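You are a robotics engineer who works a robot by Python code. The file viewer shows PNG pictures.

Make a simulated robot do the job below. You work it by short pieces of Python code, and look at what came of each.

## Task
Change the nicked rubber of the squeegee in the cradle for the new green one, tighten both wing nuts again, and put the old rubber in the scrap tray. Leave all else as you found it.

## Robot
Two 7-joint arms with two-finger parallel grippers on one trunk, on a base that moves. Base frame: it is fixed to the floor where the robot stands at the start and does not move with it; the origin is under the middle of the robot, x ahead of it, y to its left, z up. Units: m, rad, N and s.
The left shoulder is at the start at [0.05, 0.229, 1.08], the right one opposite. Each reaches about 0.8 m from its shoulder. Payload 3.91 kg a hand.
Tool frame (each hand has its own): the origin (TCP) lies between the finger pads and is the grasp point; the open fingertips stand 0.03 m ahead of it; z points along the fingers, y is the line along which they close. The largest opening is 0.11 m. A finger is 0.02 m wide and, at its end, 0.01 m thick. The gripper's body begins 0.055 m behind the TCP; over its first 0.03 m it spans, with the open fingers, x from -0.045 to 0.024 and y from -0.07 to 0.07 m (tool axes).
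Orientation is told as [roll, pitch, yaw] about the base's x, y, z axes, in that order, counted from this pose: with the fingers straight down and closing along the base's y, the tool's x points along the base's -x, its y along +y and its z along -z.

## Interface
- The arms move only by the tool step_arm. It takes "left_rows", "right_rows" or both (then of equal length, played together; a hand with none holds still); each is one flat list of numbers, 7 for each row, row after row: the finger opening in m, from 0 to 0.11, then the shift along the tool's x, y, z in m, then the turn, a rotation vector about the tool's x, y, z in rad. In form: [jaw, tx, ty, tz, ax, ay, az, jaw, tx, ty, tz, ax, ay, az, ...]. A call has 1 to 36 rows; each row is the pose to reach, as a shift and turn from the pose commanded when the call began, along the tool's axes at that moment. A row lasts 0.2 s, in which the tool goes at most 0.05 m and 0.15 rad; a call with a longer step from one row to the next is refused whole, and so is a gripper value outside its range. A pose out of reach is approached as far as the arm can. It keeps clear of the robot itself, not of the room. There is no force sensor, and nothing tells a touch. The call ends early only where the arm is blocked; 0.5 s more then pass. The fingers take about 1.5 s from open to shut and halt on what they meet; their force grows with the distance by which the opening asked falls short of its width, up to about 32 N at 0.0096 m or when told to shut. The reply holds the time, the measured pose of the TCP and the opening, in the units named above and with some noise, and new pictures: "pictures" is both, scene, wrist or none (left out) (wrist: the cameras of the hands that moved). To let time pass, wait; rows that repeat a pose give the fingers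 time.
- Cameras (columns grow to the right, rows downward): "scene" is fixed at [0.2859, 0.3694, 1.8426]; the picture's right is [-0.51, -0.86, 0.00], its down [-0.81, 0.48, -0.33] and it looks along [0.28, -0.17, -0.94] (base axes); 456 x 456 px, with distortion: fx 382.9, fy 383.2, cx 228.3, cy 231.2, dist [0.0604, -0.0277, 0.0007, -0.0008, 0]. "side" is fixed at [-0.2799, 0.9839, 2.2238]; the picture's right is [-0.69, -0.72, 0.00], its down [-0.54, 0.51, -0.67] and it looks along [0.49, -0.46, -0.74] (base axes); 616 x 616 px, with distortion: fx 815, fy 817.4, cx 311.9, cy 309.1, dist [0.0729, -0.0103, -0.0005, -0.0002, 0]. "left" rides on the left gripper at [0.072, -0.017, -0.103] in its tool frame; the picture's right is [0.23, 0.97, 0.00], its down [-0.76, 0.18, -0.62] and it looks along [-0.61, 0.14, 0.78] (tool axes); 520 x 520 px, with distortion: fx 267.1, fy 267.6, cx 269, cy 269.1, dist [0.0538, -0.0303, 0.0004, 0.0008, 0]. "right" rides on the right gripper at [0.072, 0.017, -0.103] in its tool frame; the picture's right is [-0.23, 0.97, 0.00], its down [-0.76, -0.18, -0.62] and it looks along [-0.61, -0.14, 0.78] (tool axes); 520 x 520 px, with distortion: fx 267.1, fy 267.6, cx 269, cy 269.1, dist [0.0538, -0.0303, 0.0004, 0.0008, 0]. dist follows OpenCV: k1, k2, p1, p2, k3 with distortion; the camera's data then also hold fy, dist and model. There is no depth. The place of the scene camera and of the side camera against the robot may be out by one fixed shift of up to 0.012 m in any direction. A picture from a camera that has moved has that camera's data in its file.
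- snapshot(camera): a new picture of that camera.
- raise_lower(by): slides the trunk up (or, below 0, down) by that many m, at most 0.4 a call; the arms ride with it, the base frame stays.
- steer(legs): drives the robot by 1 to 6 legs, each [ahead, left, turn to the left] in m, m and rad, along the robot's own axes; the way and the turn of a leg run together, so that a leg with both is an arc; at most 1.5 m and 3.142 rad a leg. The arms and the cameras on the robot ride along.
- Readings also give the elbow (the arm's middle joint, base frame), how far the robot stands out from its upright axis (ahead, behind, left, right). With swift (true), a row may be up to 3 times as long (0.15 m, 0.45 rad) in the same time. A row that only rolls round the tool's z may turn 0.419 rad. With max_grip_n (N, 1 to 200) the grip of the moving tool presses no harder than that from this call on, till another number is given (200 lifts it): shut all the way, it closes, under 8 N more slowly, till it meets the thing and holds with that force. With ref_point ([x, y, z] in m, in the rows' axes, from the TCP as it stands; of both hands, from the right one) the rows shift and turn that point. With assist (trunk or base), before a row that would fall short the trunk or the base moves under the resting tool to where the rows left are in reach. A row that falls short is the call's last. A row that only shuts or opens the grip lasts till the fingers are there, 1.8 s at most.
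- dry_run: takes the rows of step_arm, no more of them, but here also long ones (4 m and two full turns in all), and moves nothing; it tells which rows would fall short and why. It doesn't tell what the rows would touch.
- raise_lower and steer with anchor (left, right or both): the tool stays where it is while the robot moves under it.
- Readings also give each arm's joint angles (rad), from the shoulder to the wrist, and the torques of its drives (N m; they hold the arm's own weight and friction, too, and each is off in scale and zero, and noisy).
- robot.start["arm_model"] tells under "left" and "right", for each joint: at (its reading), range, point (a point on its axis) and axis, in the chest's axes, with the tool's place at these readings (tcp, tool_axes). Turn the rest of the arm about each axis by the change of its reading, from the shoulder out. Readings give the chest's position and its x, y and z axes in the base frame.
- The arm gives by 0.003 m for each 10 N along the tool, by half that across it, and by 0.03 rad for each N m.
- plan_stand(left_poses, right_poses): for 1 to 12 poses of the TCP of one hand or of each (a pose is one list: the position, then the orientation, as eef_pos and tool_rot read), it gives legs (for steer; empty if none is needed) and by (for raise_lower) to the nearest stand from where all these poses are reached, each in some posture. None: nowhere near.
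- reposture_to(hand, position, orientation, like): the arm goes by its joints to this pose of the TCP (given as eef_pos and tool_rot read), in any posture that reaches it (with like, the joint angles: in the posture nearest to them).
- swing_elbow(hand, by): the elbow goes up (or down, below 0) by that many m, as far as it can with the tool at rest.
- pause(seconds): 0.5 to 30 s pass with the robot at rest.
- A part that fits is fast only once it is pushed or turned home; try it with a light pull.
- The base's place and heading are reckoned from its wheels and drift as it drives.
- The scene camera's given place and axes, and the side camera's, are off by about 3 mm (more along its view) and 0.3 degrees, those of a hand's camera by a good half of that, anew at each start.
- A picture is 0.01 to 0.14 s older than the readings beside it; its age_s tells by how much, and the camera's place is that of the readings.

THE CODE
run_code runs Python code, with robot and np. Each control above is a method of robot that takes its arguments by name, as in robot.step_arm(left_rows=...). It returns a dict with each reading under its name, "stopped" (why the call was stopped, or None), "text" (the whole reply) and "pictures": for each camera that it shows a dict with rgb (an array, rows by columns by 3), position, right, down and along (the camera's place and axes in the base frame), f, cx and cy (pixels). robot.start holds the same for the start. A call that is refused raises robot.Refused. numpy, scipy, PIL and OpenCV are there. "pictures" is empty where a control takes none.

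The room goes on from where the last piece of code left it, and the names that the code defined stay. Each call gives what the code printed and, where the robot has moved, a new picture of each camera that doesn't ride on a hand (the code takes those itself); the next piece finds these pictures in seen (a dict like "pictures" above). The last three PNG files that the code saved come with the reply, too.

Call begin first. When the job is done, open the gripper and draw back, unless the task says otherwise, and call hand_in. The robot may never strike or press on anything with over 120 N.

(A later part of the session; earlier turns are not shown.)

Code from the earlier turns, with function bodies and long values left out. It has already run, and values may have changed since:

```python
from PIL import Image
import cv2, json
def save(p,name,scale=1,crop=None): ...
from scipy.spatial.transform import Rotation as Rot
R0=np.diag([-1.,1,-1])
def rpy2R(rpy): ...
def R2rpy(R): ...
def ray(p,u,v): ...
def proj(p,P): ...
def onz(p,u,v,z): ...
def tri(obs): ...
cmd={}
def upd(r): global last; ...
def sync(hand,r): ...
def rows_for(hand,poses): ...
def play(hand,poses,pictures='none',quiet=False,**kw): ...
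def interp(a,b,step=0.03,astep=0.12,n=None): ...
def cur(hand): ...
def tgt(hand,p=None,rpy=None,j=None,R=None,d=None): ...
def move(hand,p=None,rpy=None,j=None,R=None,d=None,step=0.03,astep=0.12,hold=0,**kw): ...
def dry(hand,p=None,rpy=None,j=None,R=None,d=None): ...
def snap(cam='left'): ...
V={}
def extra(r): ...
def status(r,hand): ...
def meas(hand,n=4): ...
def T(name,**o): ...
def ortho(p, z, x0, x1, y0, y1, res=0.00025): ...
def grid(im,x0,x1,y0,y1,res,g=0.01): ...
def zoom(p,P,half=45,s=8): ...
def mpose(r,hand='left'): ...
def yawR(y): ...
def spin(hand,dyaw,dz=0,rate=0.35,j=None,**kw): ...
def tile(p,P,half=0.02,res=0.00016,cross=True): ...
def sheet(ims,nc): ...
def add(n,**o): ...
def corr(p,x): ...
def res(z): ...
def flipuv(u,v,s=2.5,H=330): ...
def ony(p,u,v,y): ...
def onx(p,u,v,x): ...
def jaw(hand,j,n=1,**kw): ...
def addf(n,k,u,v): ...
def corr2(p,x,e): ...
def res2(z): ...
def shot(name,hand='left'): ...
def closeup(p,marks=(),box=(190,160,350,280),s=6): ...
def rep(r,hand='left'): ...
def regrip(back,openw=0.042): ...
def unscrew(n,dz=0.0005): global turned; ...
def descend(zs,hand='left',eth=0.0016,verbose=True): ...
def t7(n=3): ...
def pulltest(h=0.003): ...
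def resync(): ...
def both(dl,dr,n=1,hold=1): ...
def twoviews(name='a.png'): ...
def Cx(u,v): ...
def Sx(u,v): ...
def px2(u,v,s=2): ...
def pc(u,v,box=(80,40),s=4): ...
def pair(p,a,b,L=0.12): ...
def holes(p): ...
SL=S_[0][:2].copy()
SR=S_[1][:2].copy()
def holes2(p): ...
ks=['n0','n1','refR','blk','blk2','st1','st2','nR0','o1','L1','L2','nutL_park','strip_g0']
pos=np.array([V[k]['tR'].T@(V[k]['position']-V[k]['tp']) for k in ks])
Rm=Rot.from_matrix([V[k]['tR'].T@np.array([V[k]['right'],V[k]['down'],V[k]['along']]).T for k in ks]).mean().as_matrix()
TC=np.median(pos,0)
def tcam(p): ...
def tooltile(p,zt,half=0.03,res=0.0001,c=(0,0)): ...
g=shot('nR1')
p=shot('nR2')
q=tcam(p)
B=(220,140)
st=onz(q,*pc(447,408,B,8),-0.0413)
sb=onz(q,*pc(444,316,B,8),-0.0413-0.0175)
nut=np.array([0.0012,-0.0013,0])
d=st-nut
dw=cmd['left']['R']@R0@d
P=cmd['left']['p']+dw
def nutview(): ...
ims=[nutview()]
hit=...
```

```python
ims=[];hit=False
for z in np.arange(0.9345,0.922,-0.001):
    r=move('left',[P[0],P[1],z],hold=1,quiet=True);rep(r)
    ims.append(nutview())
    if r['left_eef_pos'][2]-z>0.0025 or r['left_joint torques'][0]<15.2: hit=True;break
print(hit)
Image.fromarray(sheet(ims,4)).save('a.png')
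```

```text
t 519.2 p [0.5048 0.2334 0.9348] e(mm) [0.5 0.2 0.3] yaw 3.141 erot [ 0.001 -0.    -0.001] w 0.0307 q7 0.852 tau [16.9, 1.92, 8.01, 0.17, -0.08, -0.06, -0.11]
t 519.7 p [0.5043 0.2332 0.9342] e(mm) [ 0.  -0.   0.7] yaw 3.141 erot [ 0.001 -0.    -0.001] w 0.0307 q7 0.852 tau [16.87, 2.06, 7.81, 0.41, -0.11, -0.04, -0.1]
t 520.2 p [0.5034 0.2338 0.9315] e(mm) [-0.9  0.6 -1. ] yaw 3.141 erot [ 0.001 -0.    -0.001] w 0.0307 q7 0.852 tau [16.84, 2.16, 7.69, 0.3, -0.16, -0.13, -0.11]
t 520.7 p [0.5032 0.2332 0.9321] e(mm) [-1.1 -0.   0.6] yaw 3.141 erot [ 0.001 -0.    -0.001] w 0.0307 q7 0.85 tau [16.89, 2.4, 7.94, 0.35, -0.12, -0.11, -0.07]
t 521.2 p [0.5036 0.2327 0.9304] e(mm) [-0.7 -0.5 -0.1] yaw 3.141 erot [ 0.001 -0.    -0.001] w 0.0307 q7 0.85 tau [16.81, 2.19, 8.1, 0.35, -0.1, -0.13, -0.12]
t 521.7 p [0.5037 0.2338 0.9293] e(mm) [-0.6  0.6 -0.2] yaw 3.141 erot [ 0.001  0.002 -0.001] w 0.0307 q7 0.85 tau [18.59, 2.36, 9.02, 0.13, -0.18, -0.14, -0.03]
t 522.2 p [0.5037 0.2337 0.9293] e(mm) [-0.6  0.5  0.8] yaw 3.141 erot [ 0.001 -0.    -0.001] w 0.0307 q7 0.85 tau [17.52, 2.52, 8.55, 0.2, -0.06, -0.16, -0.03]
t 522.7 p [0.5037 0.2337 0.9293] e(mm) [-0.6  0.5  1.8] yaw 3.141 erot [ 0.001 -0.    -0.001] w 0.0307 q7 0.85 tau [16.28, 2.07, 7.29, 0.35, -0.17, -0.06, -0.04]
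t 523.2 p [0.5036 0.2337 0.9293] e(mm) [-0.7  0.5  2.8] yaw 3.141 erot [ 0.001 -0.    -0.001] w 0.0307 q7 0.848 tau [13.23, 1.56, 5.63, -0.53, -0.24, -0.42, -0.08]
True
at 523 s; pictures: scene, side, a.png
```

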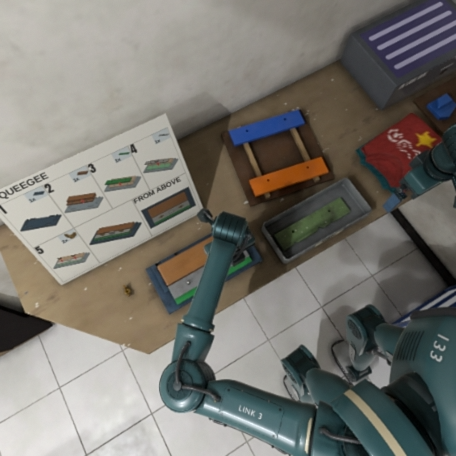

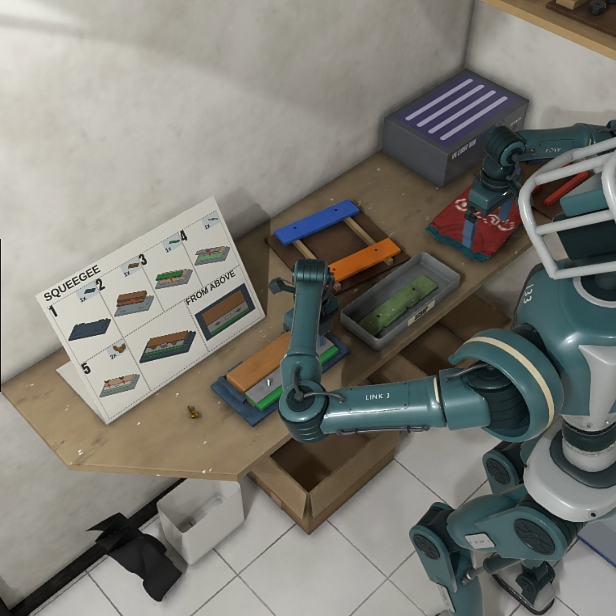

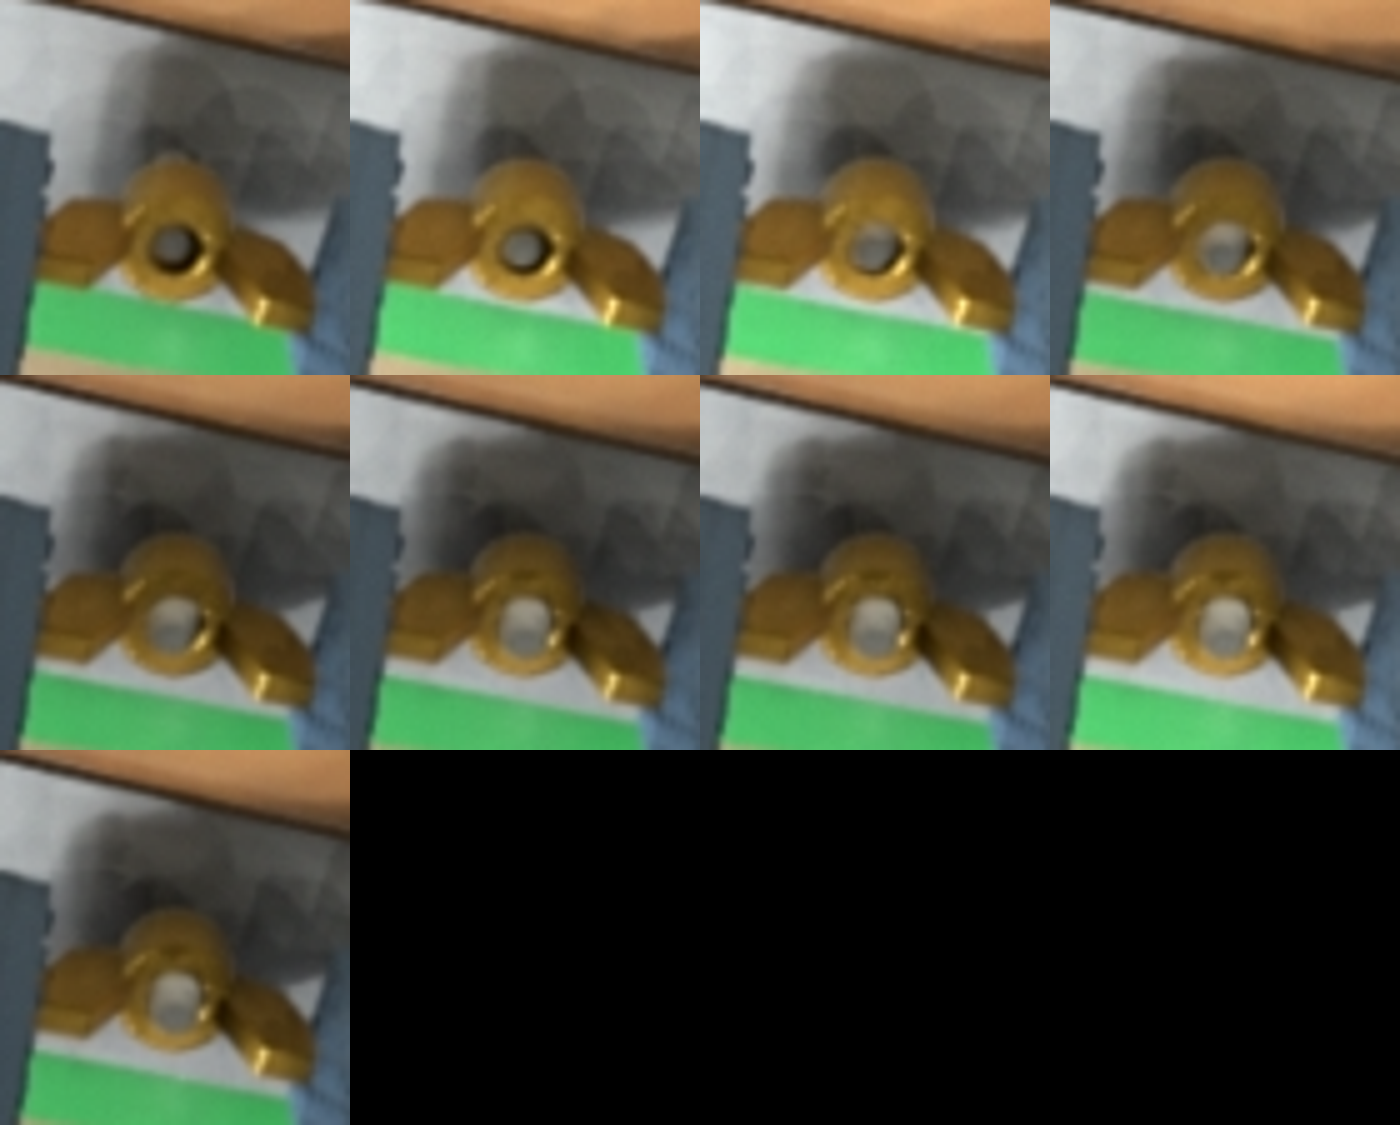

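```python
move('left',[0.5041,0.2333,0.9280],hold=1,quiet=True)
turned=0
def cw(total,inc,lim=-0.33,dzpt=0.001,verbose=False):
    global turned
    n=int(round(total/inc));ts=[]
    for i in range(n):
        r=spin('left',-total/n,dz=-dzpt*total/n/2/np.pi,rate=0.2,quiet=True);turned+=total/n
        t=r['left_joint torques'][6];ts.append(t)
        if verbose: print('%.3f'%(turned/2/np.pi),end=' ');rep(r)
        if t<lim: break
    print('turns %.2f'%(turned/2/np.pi),'t7',ts,end=' ');rep(r)
    return t<lim
hit=cw(np.pi,np.pi/4)
ims=[nutview()]
e,t,p=pulltest(0.004);ims.append(closeup(p,box=(235,175,305,250),s=5))
move('left',d=[0,0,-0.0035],step=0.002,quiet=True)
if t[0]>18.3 and not hit:
    for i in range(5):
        r=regrip(np.pi);assert 0.029<r['left_gripper_width']<0.033
        hit=cw(np.pi,np.pi/4);ims.append(nutview())
        if hit:break
Image.fromarray(sheet(ims,4)).save('a.png')
```

```text
turns 0.50 t7 [-0.13, -0.16, -0.15, -0.11] t 528.4 p [0.5024 0.2333 0.9288] e(mm) [-1.7  0.   1.3] yaw 0.000 erot [0.    0.003 0.   ] w 0.0307 q7 -2.276 tau [17.29, 2.48, 7.38, -1.09, -0.51, -0.5, -0.11]
   pull: z0 0.9288 z 0.9297 e -1.8 20.36 10.24 w 0.0307
turns 1.00 t7 [-0.11, -0.11, -0.13, -0.18] t 538.7 p [0.5049 0.2331 0.9272] e(mm) [ 0.8 -0.2 -0.3] yaw -0.006 erot [ 0.002 -0.004 -0.006] w 0.0308 q7 -2.278 tau [16.99, 2.33, 7.26, 0.51, 0.3, 0.34, -0.18]
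turns 1.50 t7 [-0.2, -0.13, -0.17, -0.17] t 547.3 p [0.5026 0.2328 0.9276] e(mm) [-1.5 -0.5  0.6] yaw -0.003 erot [-0.003 -0.001 -0.003] w 0.0306 q7 -2.274 tau [17.77, 2.32, 7.69, -0.36, -0.09, 0.06, -0.17]
turns 2.00 t7 [-0.14, -0.13, -0.12, -0.13] t 556.0 p [0.5028 0.2331 0.9266] e(mm) [-1.3 -0.2  0.1] yaw 0.001 erot [0.001 0.002 0.001] w 0.0306 q7 -2.271 tau [17.74, 2.28, 8.14, -0.43, -0.13, -0.06, -0.13]
turns 2.50 t7 [-0.01, -0.15, -0.13, -0.11] t 564.9 p [0.5035 0.2324 0.9275] e(mm) [-0.6 -0.9  1.5] yaw -0.002 erot [ 0.001 -0.002 -0.002] w 0.0307 q7 -2.276 tau [17.98, 2.2, 7.75, -0.02, -0.1, -0.05, -0.11]
turns 3.00 t7 [-0.15, -0.03, -0.12, -0.16] t 574.1 p [0.5027 0.2336 0.9259] e(mm) [-1.4  0.3  0.4] yaw -0.002 erot [-0.001 -0.002 -0.002] w 0.031 q7 -2.272 tau [18.01, 1.81, 7.97, -0.06, 0.0, -0.15, -0.16]
at 574 s; pictures: scene, side, a.png
```

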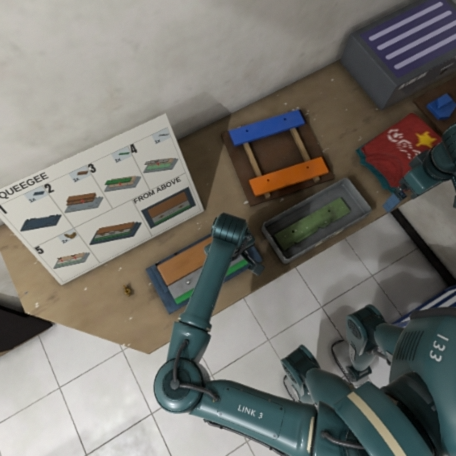

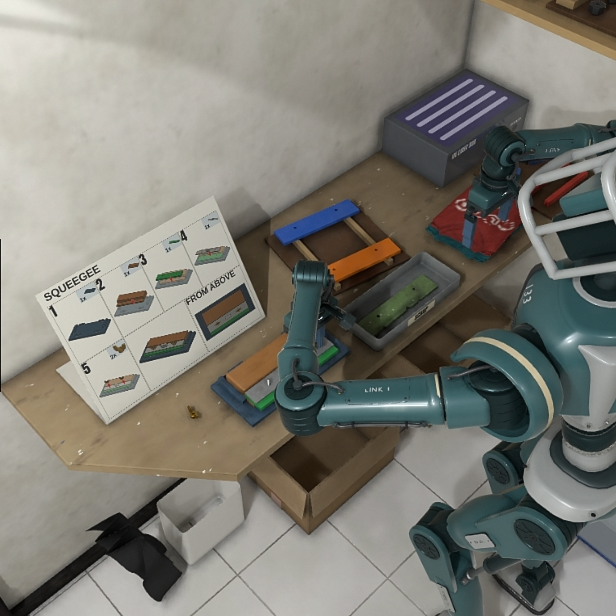

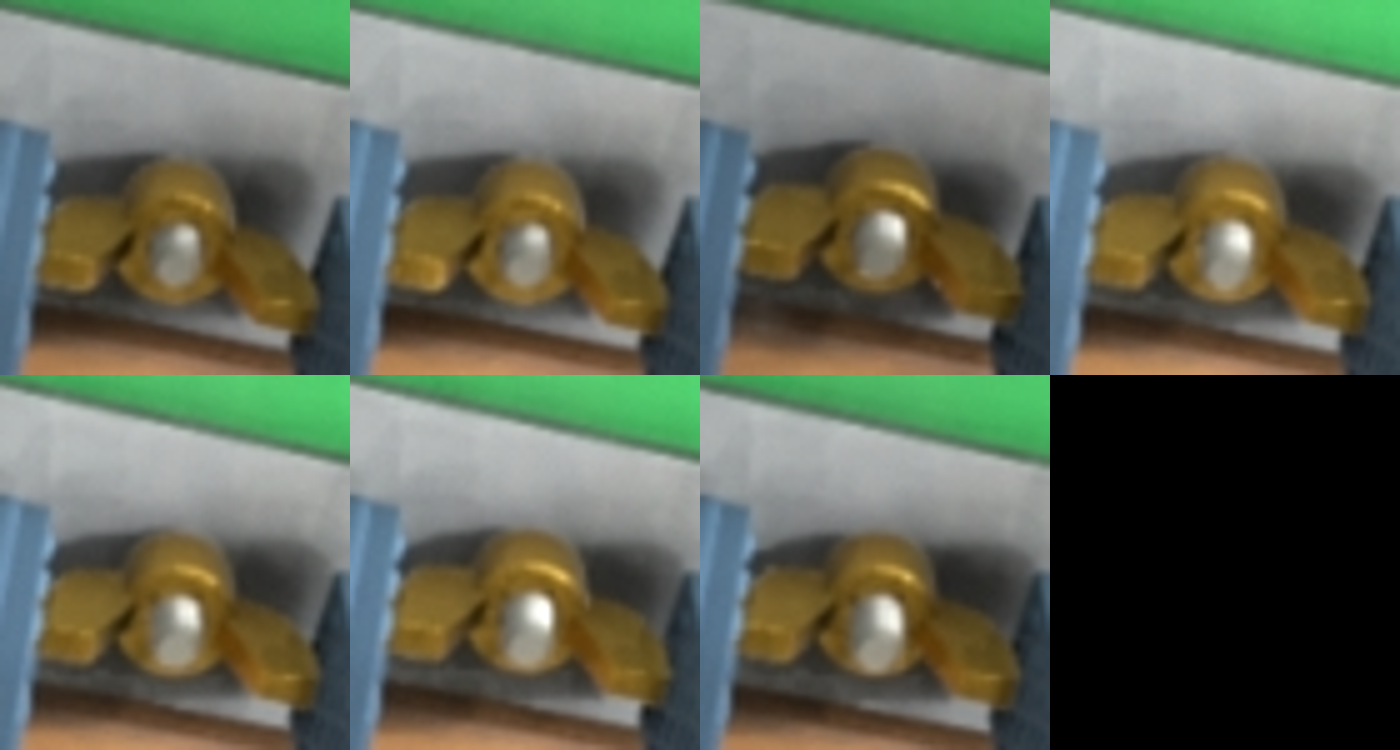

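```python
ims=[]
for i in range(4):
    r=regrip(np.pi);assert 0.029<r['left_gripper_width']<0.033
    hit=cw(np.pi,np.pi/16,lim=-0.36,dzpt=0.0004);ims.append(nutview())
    if hit:break
ims.append(closeup(V['refR'],box=(235,175,305,250),s=5))
Image.fromarray(sheet(ims,4)).save('a.png')
```

```text
turns 3.50 t7 [-0.13, -0.17, -0.12, -0.19, -0.13, -0.2, -0.14, -0.16, -0.2, -0.18, -0.16, -0.15, -0.14, -0.13, -0.13, -0.2] t 588.2 p [0.5046 0.2343 0.9263] e(mm) [0.5 1.  1. ] yaw 0.004 erot [0.002 0.    0.004] w 0.0308 q7 -2.267 tau [19.19, 2.22, 9.77, 0.41, -0.13, -0.08, -0.2]
turns 4.00 t7 [-0.15, -0.14, -0.04, -0.13, -0.1, -0.18, -0.14, -0.13, -0.15, -0.16, -0.23, -0.26, -0.25, -0.25, -0.24, -0.25] t 602.8 p [0.5039 0.2333 0.9256] e(mm) [-0.2  0.   0.5] yaw 0.002 erot [-0.     0.001  0.002] w 0.0306 q7 -2.272 tau [19.7, 2.6, 9.27, 0.08, -0.12, -0.1, -0.25]
turns 4.12 t7 [-0.29, -0.29, -0.34, -0.39] t 609.5 p [0.5036 0.233  0.9259] e(mm) [-0.5 -0.3  0.8] yaw 2.360 erot [-0.006 -0.001  0.004] w 0.031 q7 0.068 tau [17.97, 2.69, 7.83, 0.32, -0.07, -0.04, -0.39]
at 609 s; pictures: scene, side, a.png
```

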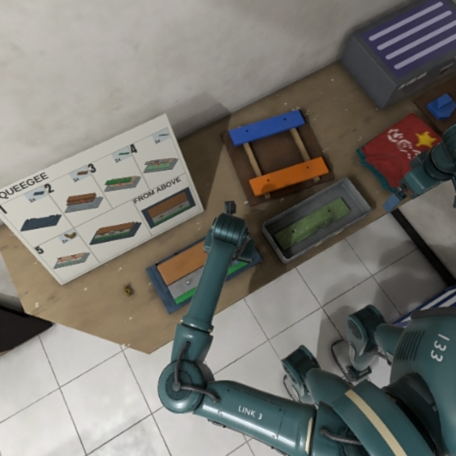

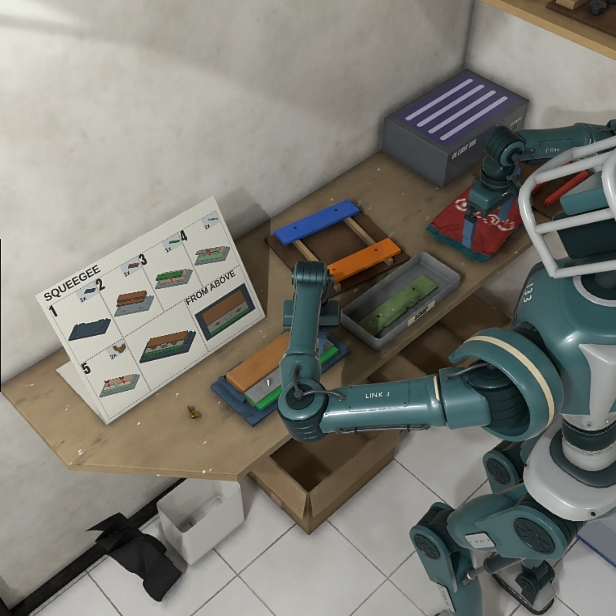

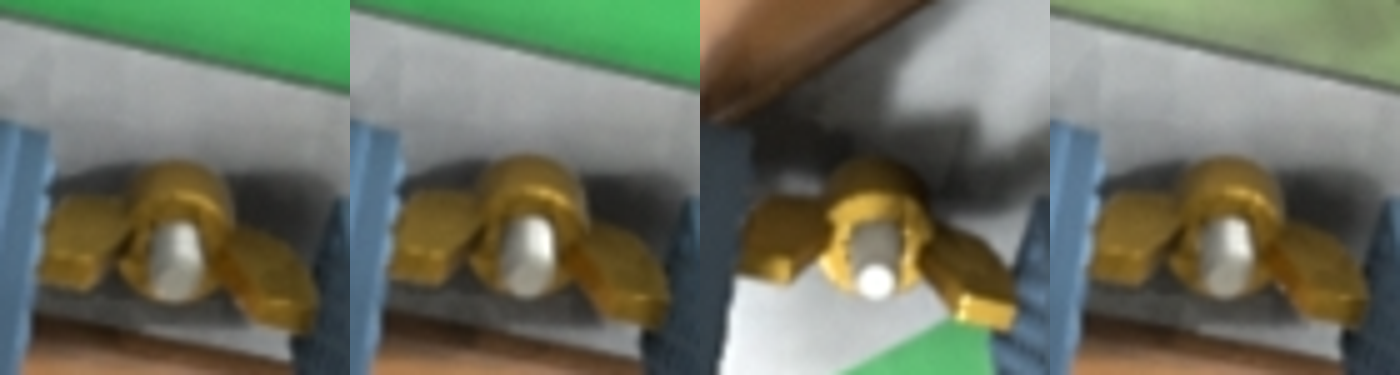

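```python
print(t7(3))
hit=cw(0.24,0.06,lim=-0.50,dzpt=0,verbose=True)
print(t7(3))
Image.fromarray(np.hstack([tooltile(shot('x'),0.0175),tooltile(V['refR'],0.0175)])).save('a.png')
```

```text
-0.17666666666666667
4.135 t 611.4 p [0.5036 0.233  0.9259] e(mm) [-0.5 -0.3  0.8] yaw 2.308 erot [-0.006 -0.     0.012] w 0.031 q7 0.017 tau [17.58, 2.6, 7.66, 0.5, -0.17, 0.05, -0.38]
4.144 t 611.9 p [0.5036 0.233  0.9259] e(mm) [-0.5 -0.3  0.8] yaw 2.245 erot [-0.005  0.001  0.009] w 0.031 q7 -0.044 tau [17.62, 2.65, 7.44, 0.49, -0.08, -0.1, -0.4]
4.154 t 612.5 p [0.5036 0.233  0.9259] e(mm) [-0.5 -0.3  0.8] yaw 2.181 erot [-0.007 -0.001  0.005] w 0.031 q7 -0.108 tau [17.73, 2.6, 7.71, 0.41, -0.1, -0.08, -0.34]
4.163 t 612.9 p [0.5036 0.233  0.9259] e(mm) [-0.5 -0.3  0.8] yaw 2.125 erot [-0.006  0.001  0.009] w 0.031 q7 -0.164 tau [17.68, 2.61, 7.86, 0.33, -0.04, -0.09, -0.33]
turns 4.16 t7 [-0.38, -0.4, -0.34, -0.33] t 612.9 p [0.5036 0.233  0.9259] e(mm) [-0.5 -0.3  0.8] yaw 2.125 erot [-0.006  0.001  0.009] w 0.031 q7 -0.164 tau [17.68, 2.61, 7.86, 0.33, -0.04, -0.09, -0.33]
-0.17
at 614 s; pictures: scene, side, a.png
```

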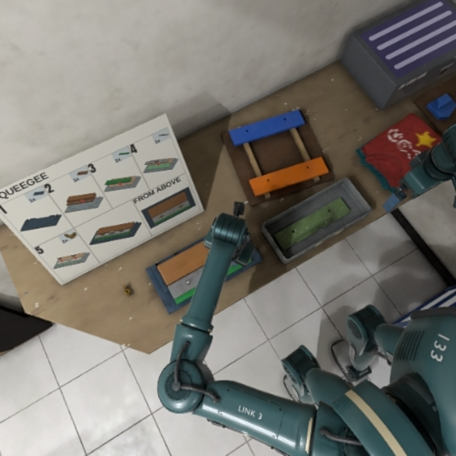

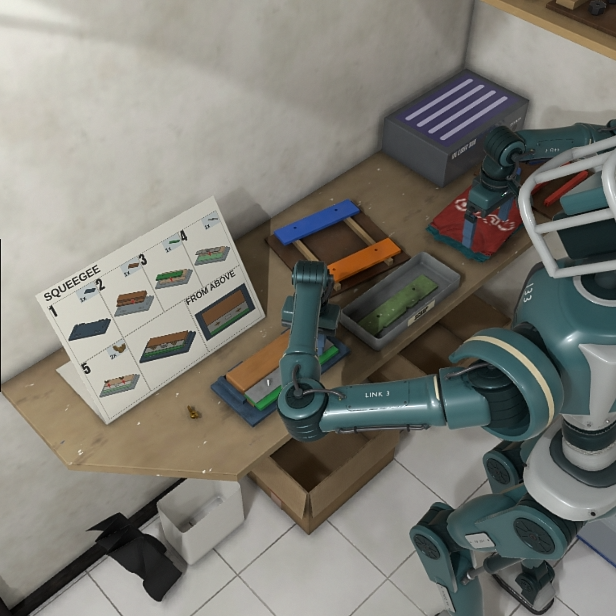

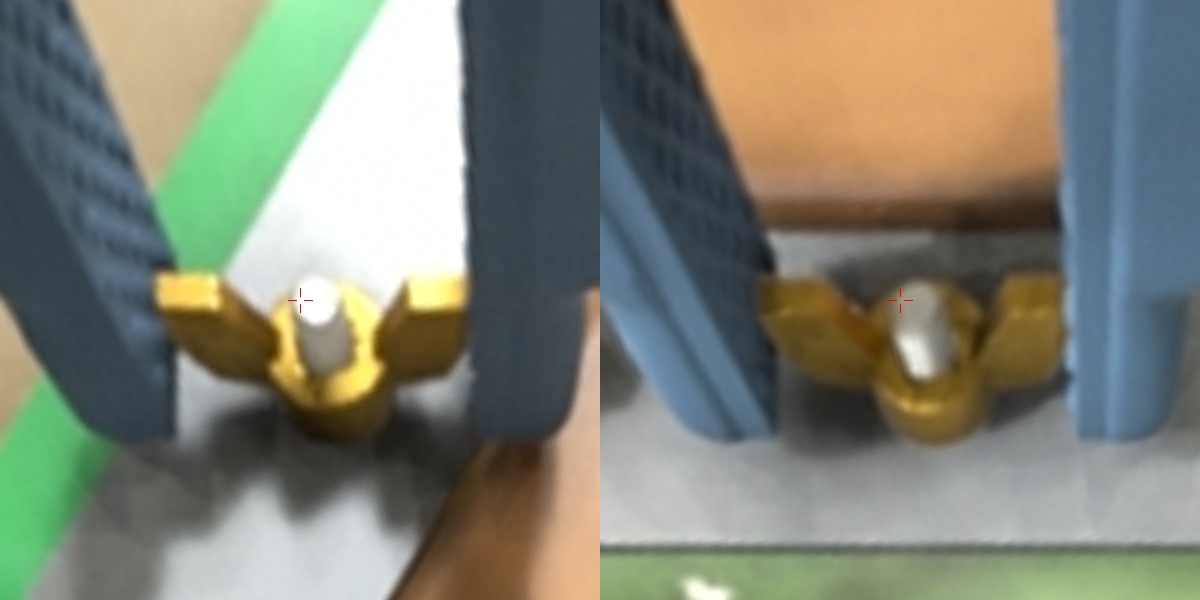

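```python
jaw('left',0.045,quiet=True)
move('left',d=[0,0,0.04],step=0.012,quiet=True)
move('left',[0.571,0.499,0.96],[0,0,np.pi/2],quiet=True)
move('left',[0.5712,0.499,0.8873],step=0.01,hold=2)
p=shot('nL0')
Image.fromarray(np.hstack([tooltile(p,0.0168),tooltile(V['nR0'],0.0168)])).save('a.png')
```

```text
t 621.0 left pos [0.5713 0.5001 0.8872] rot [0.002 0.    1.572] w 0.0448 err [ 0.0001  0.0011 -0.0001] stopped None ["left joints allow a turn about the tool's z of: [1.396, -4.538]"]
   q [1.246, 0.878, -1.295, 0.859, -1.74, 1.456, -1.606] tau [18.19, 4.0, 5.91, 0.15, -0.1, -0.03, 0.02]
at 621 s; pictures: scene, side, a.png
```

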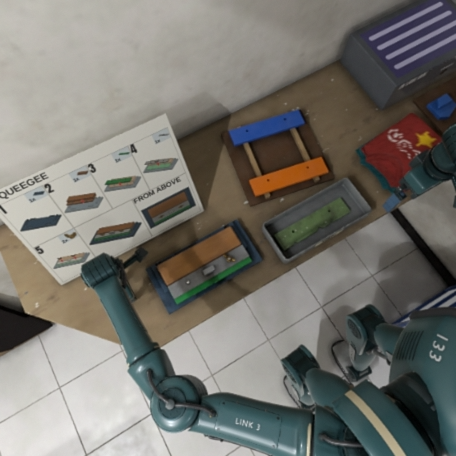

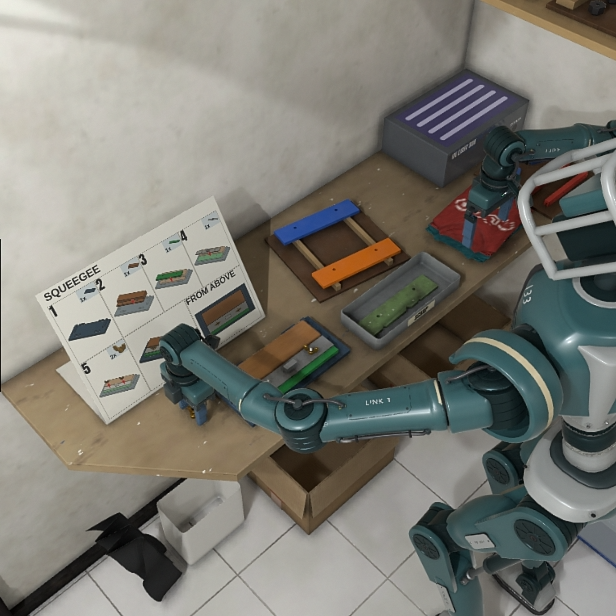

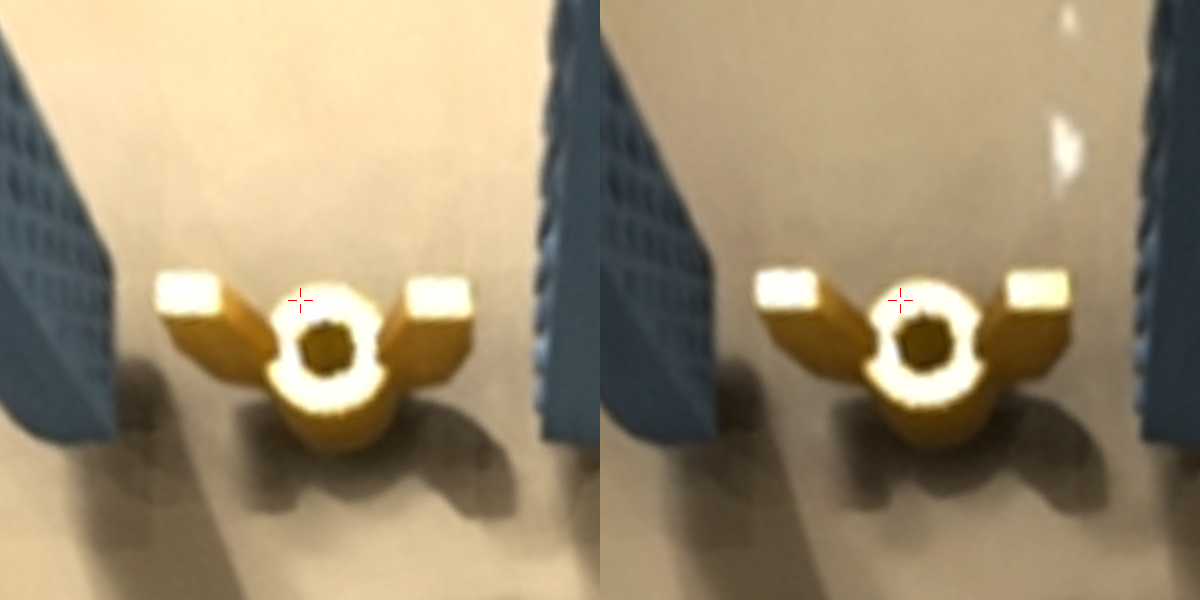

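```python
r=jaw('left',0.0)
g=shot('nL1')
move('left',d=[0,0,0.075],step=0.012,quiet=True)
move('left',[*SL,0.965],quiet=True);spin('left',np.pi/2,quiet=True)
move('left',[SL[0]-0.014,SL[1]+0.001,0.9465],[0,0,np.pi],step=0.007,hold=2)
p=shot('nL2')
Image.fromarray(np.hstack([tooltile(g,0.0168),tooltile(p,0.0168)])).save('a.png')
Image.fromarray(closeup(p,box=(220,140,320,260),s=8)).save('b.png')
```

```text
t 621.8 left pos [0.5711 0.4996 0.8887] rot [0.    0.    1.572] w 0.0311 err [-0.0001  0.0006  0.0014] stopped None ["left joints allow a turn about the tool's z of: [1.396, -4.538]"]
   q [1.248, 0.88, -1.295, 0.86, -1.74, 1.457, -1.606] tau [17.82, 3.55, 5.58, 0.06, -0.02, 0.02, -0.09]
t 628.0 left pos [0.4898 0.3533 0.9475] rot [0.003 0.001 3.135] w 0.0311 err [ 0.0007 -0.0001  0.001 ] stopped None ["left joints allow a turn about the tool's z of: [3.491, -2.443]"]
   q [1.239, 1.073, -1.264, 1.693, -1.723, 1.6, 0.586] tau [15.89, 3.06, 8.34, -0.15, -0.03, 0.06, -0.07]
at 628 s; pictures: scene, side, a.png, b.png
```

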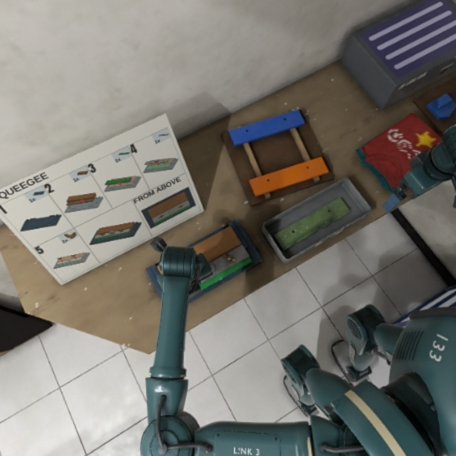

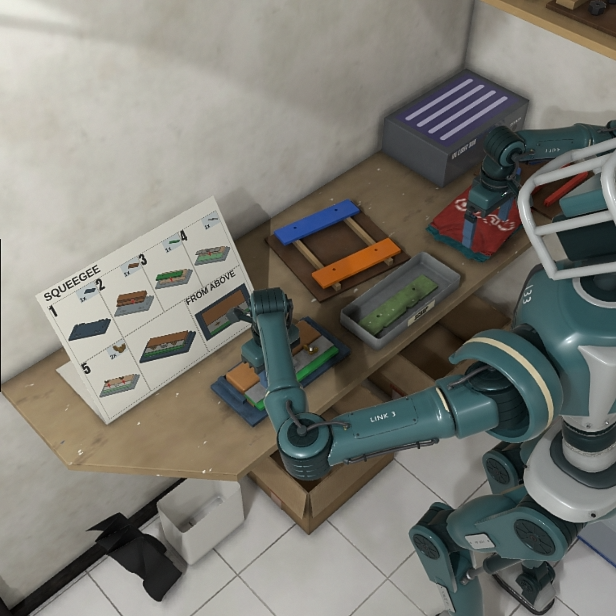

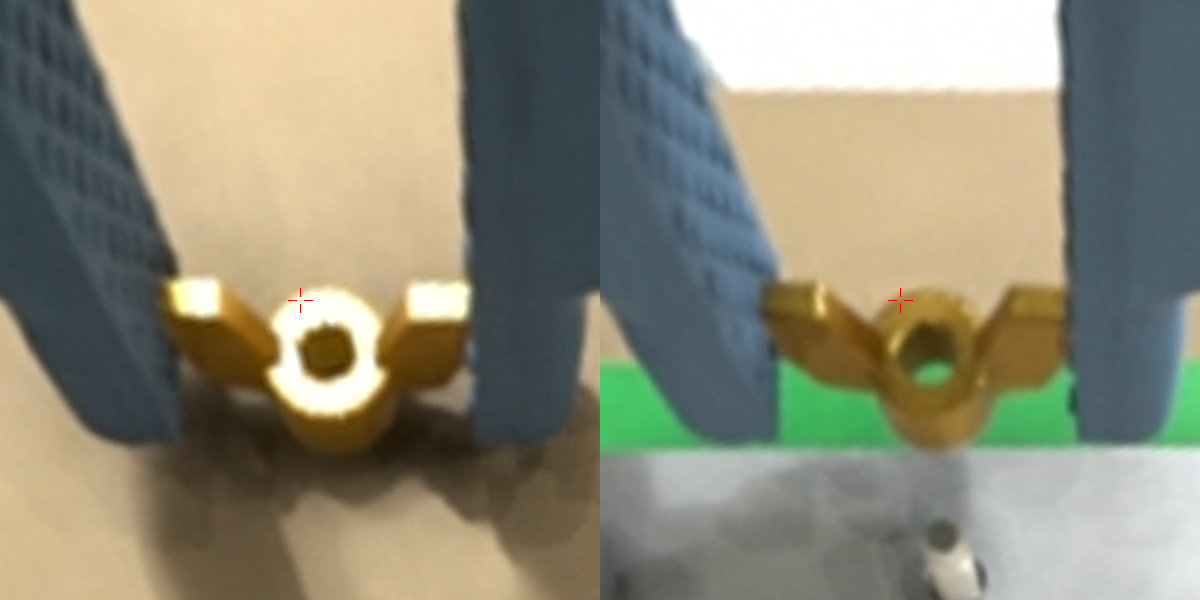

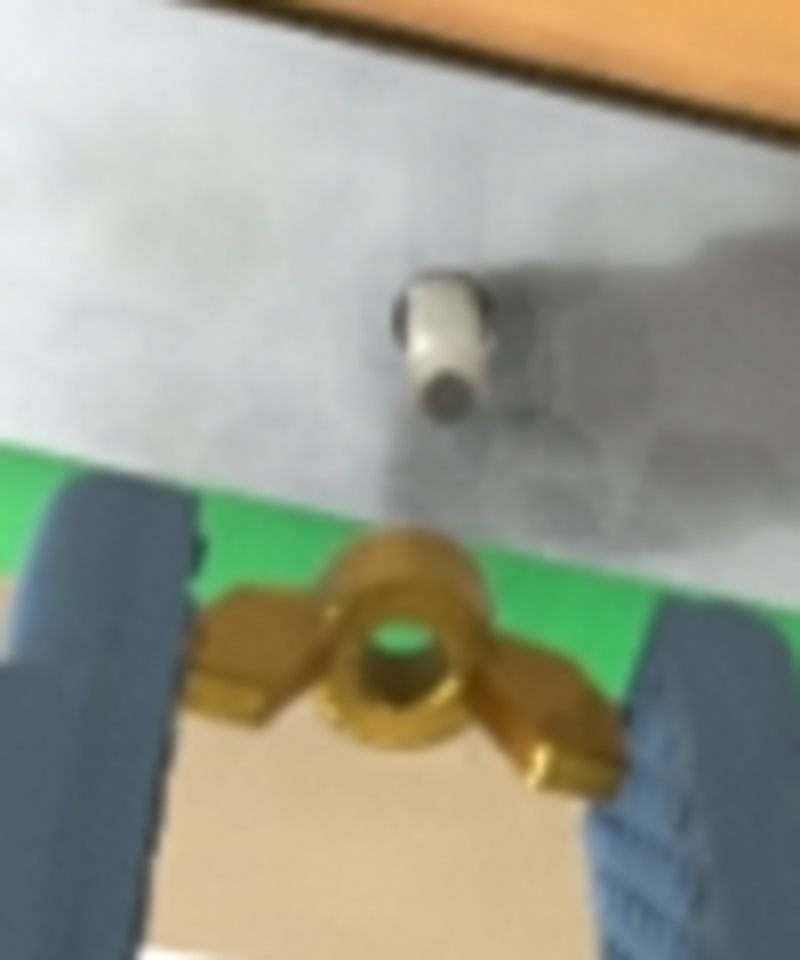

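```python
q=tcam(p);B=(220,140)
st=onz(q,*pc(446,396,B,8),-0.0413);nut=np.array([0.0002,-0.0015,0])
d=st-nut;d[2]=0
dw=cmd['left']['R']@R0@d;P=cmd['left']['p']+dw;print(st,dw,P)
move('left',[P[0],P[1],0.9465],step=0.005,hold=1,quiet=True)
ims=[nutview()];hit=False
for z in list(np.arange(0.9445,0.933,-0.0015))+list(np.arange(0.9325,0.924,-0.001)):
    r=move('left',[P[0],P[1],z],hold=1,quiet=True);rep(r)
    ims.append(nutview())
    if r['left_eef_pos'][2]-z>0.0027 or r['left_joint torques'][0]<14.3: hit=True;break
print(hit)
Image.fromarray(sheet([cv2.resize(i,None,fx=.8,fy=.8) for i in ims],5)).save('a.png')
```

```text
[-0.0142 -0.0015 -0.0413] [ 0.0144 -0.      0.    ] [0.5035 0.3533 0.9465]
t 629.5 p [0.5023 0.354  0.9457] e(mm) [-1.2  0.7  1.2] yaw 3.136 erot [-0.003  0.    -0.006] w 0.0311 q7 0.56 tau [15.21, 2.92, 7.92, 0.11, -0.11, -0.13, -0.14]
t 630.0 p [0.5031 0.3535 0.9433] e(mm) [-0.4  0.2  0.3] yaw 3.135 erot [-0.003  0.    -0.007] w 0.0311 q7 0.56 tau [15.21, 3.06, 8.1, -0.08, -0.13, -0.13, -0.1]
t 630.6 p [0.5031 0.3534 0.9428] e(mm) [-0.4  0.1  1.3] yaw 3.136 erot [-0.003 -0.001 -0.006] w 0.0311 q7 0.56 tau [13.98, 2.71, 7.39, -0.21, -0.11, -0.23, -0.09]
True
at 631 s; pictures: scene, side, a.png
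```

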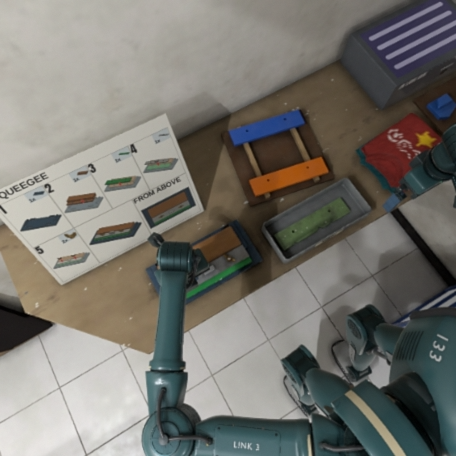

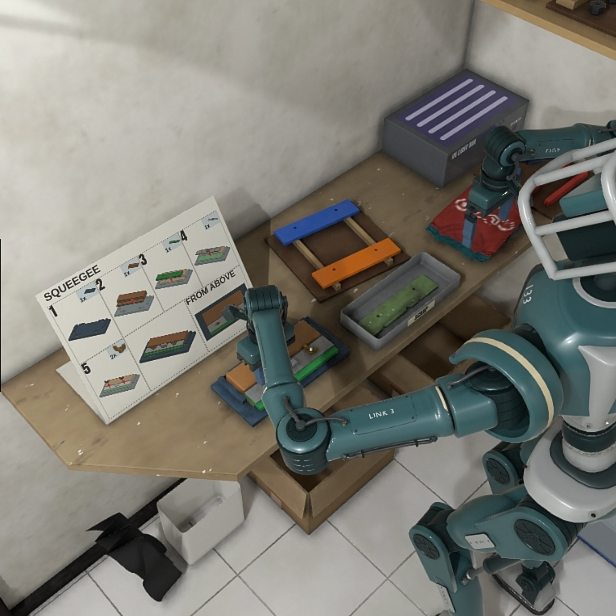

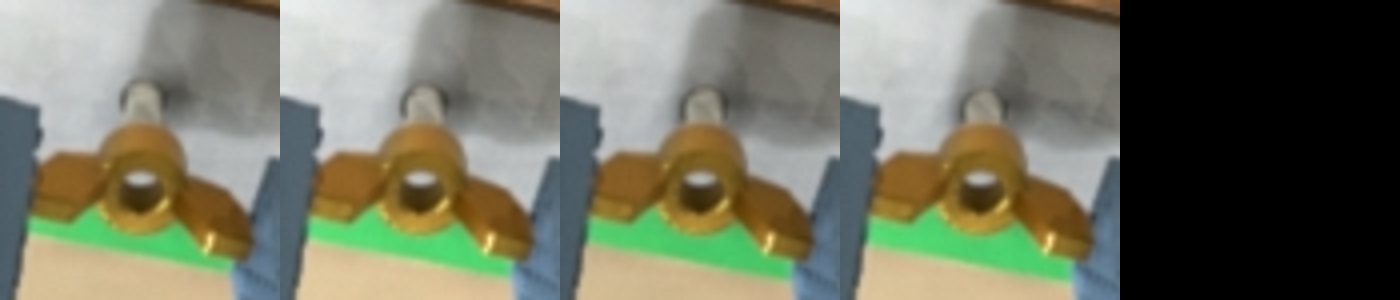

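```python
found=False
for rad in (0.0005,0.001):
    for a in np.arange(0,2*np.pi,np.pi/4):
        Q=np.array([P[0]+rad*np.cos(a),P[1]+rad*np.sin(a),0.941])
        r=move('left',Q,hold=1,quiet=True);print(rad,round(a,2),end=' ');rep(r)
        if r['left_eef_pos'][2]<0.9419 and r['left_joint torques'][0]>14.7: found=True;break
    if found:break
print(found)
Image.fromarray(nutview()).save('a.png')
```

```text
0.0005 0.0 t 631.3 p [0.5039 0.3531 0.9427] e(mm) [-0.1 -0.2  1.7] yaw 3.135 erot [-0.003 -0.001 -0.007] w 0.0311 q7 0.559 tau [15.1, 2.92, 8.09, -0.01, -0.05, -0.09, -0.06]
0.0005 0.79 t 631.8 p [0.5046 0.3543 0.9412] e(mm) [0.7 0.6 0.2] yaw 3.135 erot [-0.005 -0.001 -0.007] w 0.0311 q7 0.555 tau [15.25, 4.5, 8.25, -0.2, -0.13, 0.27, -0.04]
True
at 632 s; pictures: scene, side, a.png
```

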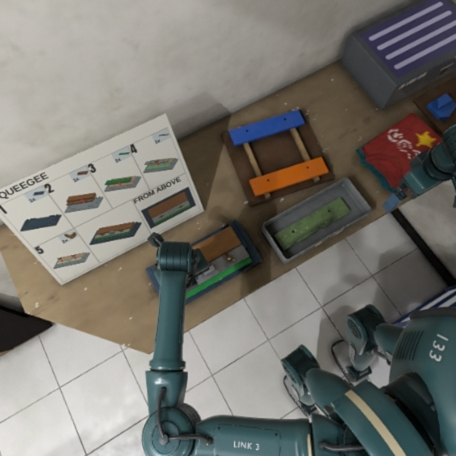

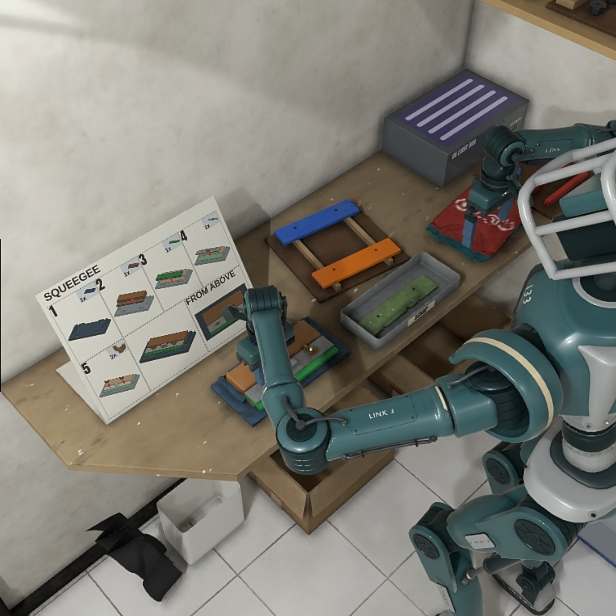

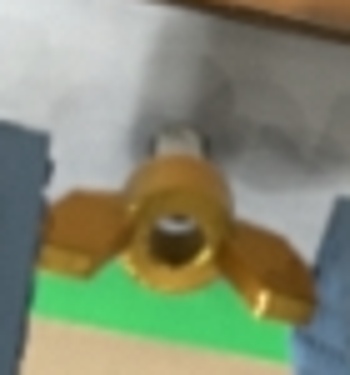

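```python
P=np.array([0.5039,0.3533,0])
ims=[];hit=False
for z in list(np.arange(0.9395,0.933,-0.0015))+list(np.arange(0.9325,0.924,-0.001)):
    r=move('left',[P[0],P[1],z],hold=1,quiet=True);rep(r)
    ims.append(nutview())
    if r['left_eef_pos'][2]-z>0.0027 or r['left_joint torques'][0]<13.8: hit=True;break
print(hit)
Image.fromarray(sheet([cv2.resize(i,None,fx=.8,fy=.8) for i in ims],5)).save('a.png')
```

```text
t 632.5 p [0.503  0.354  0.9418] e(mm) [-0.9  0.7  2.3] yaw 3.136 erot [-0.003  0.    -0.006] w 0.0311 q7 0.557 tau [14.9, 3.19, 8.06, -0.24, -0.14, 0.02, -0.14]
t 633.0 p [0.504  0.3541 0.9397] e(mm) [0.1 0.8 1.7] yaw 3.136 erot [-0.003  0.    -0.006] w 0.0311 q7 0.555 tau [15.02, 2.99, 7.97, -0.32, -0.16, -0.06, -0.11]
t 633.6 p [0.5044 0.3548 0.9378] e(mm) [0.5 1.5 1.3] yaw 3.136 erot [-0.003  0.    -0.006] w 0.0311 q7 0.555 tau [15.17, 3.0, 8.2, -0.07, -0.13, -0.06, -0.09]
t 634.2 p [0.5034 0.3547 0.9359] e(mm) [-0.5  1.4  0.9] yaw 3.136 erot [-0.003  0.    -0.006] w 0.0311 q7 0.555 tau [15.38, 3.13, 7.78, -0.09, -0.1, -0.08, -0.06]
t 634.7 p [0.5041 0.3539 0.9341] e(mm) [0.2 0.6 0.6] yaw 3.136 erot [-0.003  0.    -0.006] w 0.0311 q7 0.555 tau [15.64, 3.33, 8.24, -0.02, -0.1, -0.03, -0.08]
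t 635.2 p [0.5034 0.3545 0.934 ] e(mm) [-0.5  1.2  1.5] yaw 3.136 erot [-0.003  0.    -0.006] w 0.0311 q7 0.555 tau [15.4, 3.14, 7.97, -0.05, -0.1, -0.05, -0.07]
t 635.7 p [0.5027 0.3531 0.9324] e(mm) [-1.2 -0.2  0.9] yaw 3.135 erot [-0.001 -0.001 -0.007] w 0.0311 q7 0.559 tau [14.94, 3.06, 7.67, 0.52, 0.0, 0.05, -0.06]
t 636.2 p [0.5027 0.3535 0.9312] e(mm) [-1.2  0.2  0.7] yaw 3.135 erot [-0.001 -0.001 -0.007] w 0.0311 q7 0.557 tau [15.56, 2.94, 7.95, -0.25, 0.03, 0.13, -0.13]
t 636.7 p [0.5028 0.3535 0.9311] e(mm) [-1.1  0.2  1.6] yaw 3.135 erot [-0.003  0.    -0.007] w 0.0311 q7 0.557 tau [15.21, 3.46, 8.25, -0.07, -0.09, -0.06, -0.09]
t 637.2 p [0.5034 0.3539 0.9305] e(mm) [-0.5  0.6  2. ] yaw 3.136 erot [-0.003  0.    -0.006] w 0.0311 q7 0.555 tau [15.25, 2.76, 7.9, -0.17, -0.1, -0.08, -0.06]
t 637.7 p [0.5034 0.3538 0.9305] e(mm) [-0.5  0.5  3. ] yaw 3.136 erot [-0.003  0.    -0.006] w 0.0311 q7 0.555 tau [13.81, 2.29, 6.48, -0.08, -0.1, -0.19, -0.11]
True
at 638 s; pictures: scene, side, a.png
```

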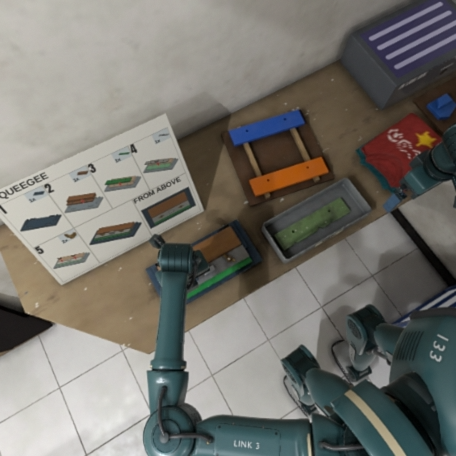

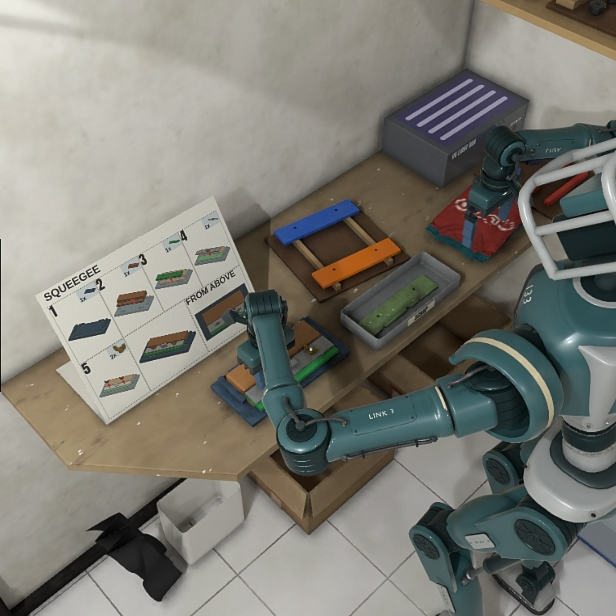

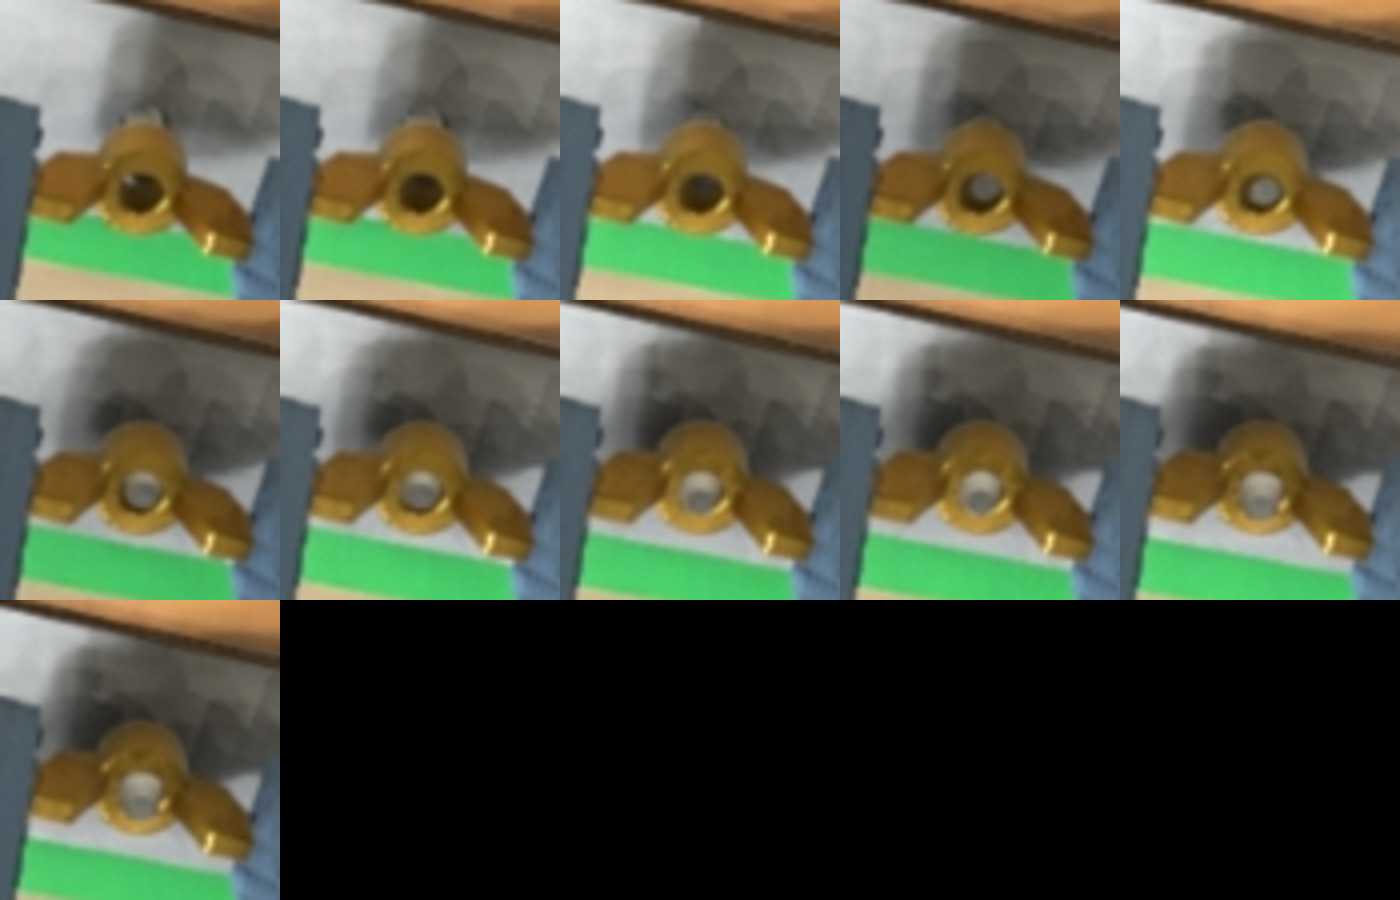

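```python
move('left',[0.5038,0.3533,0.9278],hold=1,quiet=True)
turned=0
hit=cw(np.pi,np.pi/4)
ims=[nutview()]
e,t,p=pulltest(0.004);ims.append(closeup(p,box=(235,175,305,250),s=5))
move('left',d=[0,0,-0.004],step=0.002,quiet=True)
if t[0]>17.2 and not hit:
    for i in range(5):
        r=regrip(np.pi);assert 0.029<r['left_gripper_width']<0.033
        hit=cw(np.pi,np.pi/4);ims.append(nutview())
        if hit:break
Image.fromarray(sheet(ims,4)).save('a.png')
```

```text
turns 0.50 t7 [-0.12, -0.13, -0.11, -0.11] t 642.9 p [0.5031 0.3537 0.93  ] e(mm) [-0.7  0.4  2.7] yaw 0.000 erot [ 0.004  0.001 -0.   ] w 0.0311 q7 -2.573 tau [15.08, 3.32, 6.74, -0.05, -0.12, -0.12, -0.11]
   pull: z0 0.93 z 0.9312 e -0.1 17.5 10.11 w 0.0311
turns 1.00 t7 [-0.11, -0.19, 0.01, -0.15] t 654.0 p [0.5041 0.3546 0.9272] e(mm) [0.3 1.3 0.4] yaw -0.004 erot [-0.    -0.004 -0.004] w 0.0308 q7 -2.58 tau [18.36, 3.18, 9.99, -0.19, -0.2, 0.04, -0.15]
turns 1.50 t7 [-0.13, -0.17, -0.06, -0.16] t 663.5 p [0.5043 0.3532 0.926 ] e(mm) [ 0.5 -0.1 -0.3] yaw -0.002 erot [ 0.002 -0.001 -0.002] w 0.0307 q7 -2.573 tau [15.14, 2.95, 8.22, -0.03, 0.01, -0.07, -0.16]
turns 2.00 t7 [-0.1, -0.13, -0.13, -0.12] t 672.2 p [0.5035 0.3535 0.9272] e(mm) [-0.3  0.2  1.4] yaw 0.001 erot [0.003 0.001 0.001] w 0.0305 q7 -2.573 tau [15.86, 2.98, 7.77, 0.1, -0.03, 0.07, -0.12]
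turns 2.50 t7 [-0.15, -0.15, -0.16, -0.08] t 681.4 p [0.5042 0.3539 0.9271] e(mm) [0.4 0.6 1.8] yaw -0.006 erot [-0.002 -0.001 -0.006] w 0.031 q7 -2.58 tau [16.27, 3.27, 8.3, 0.18, -0.1, -0.03, -0.08]
turns 3.00 t7 [-0.14, -0.09, -0.15, -0.15] t 690.4 p [0.5043 0.3538 0.9267] e(mm) [0.5 0.5 1.9] yaw 0.001 erot [ 0.    -0.001  0.001] w 0.0308 q7 -2.573 tau [16.04, 3.35, 8.16, -0.05, -0.01, -0.03, -0.15]
at 690 s; pictures: scene, side, a.png
```

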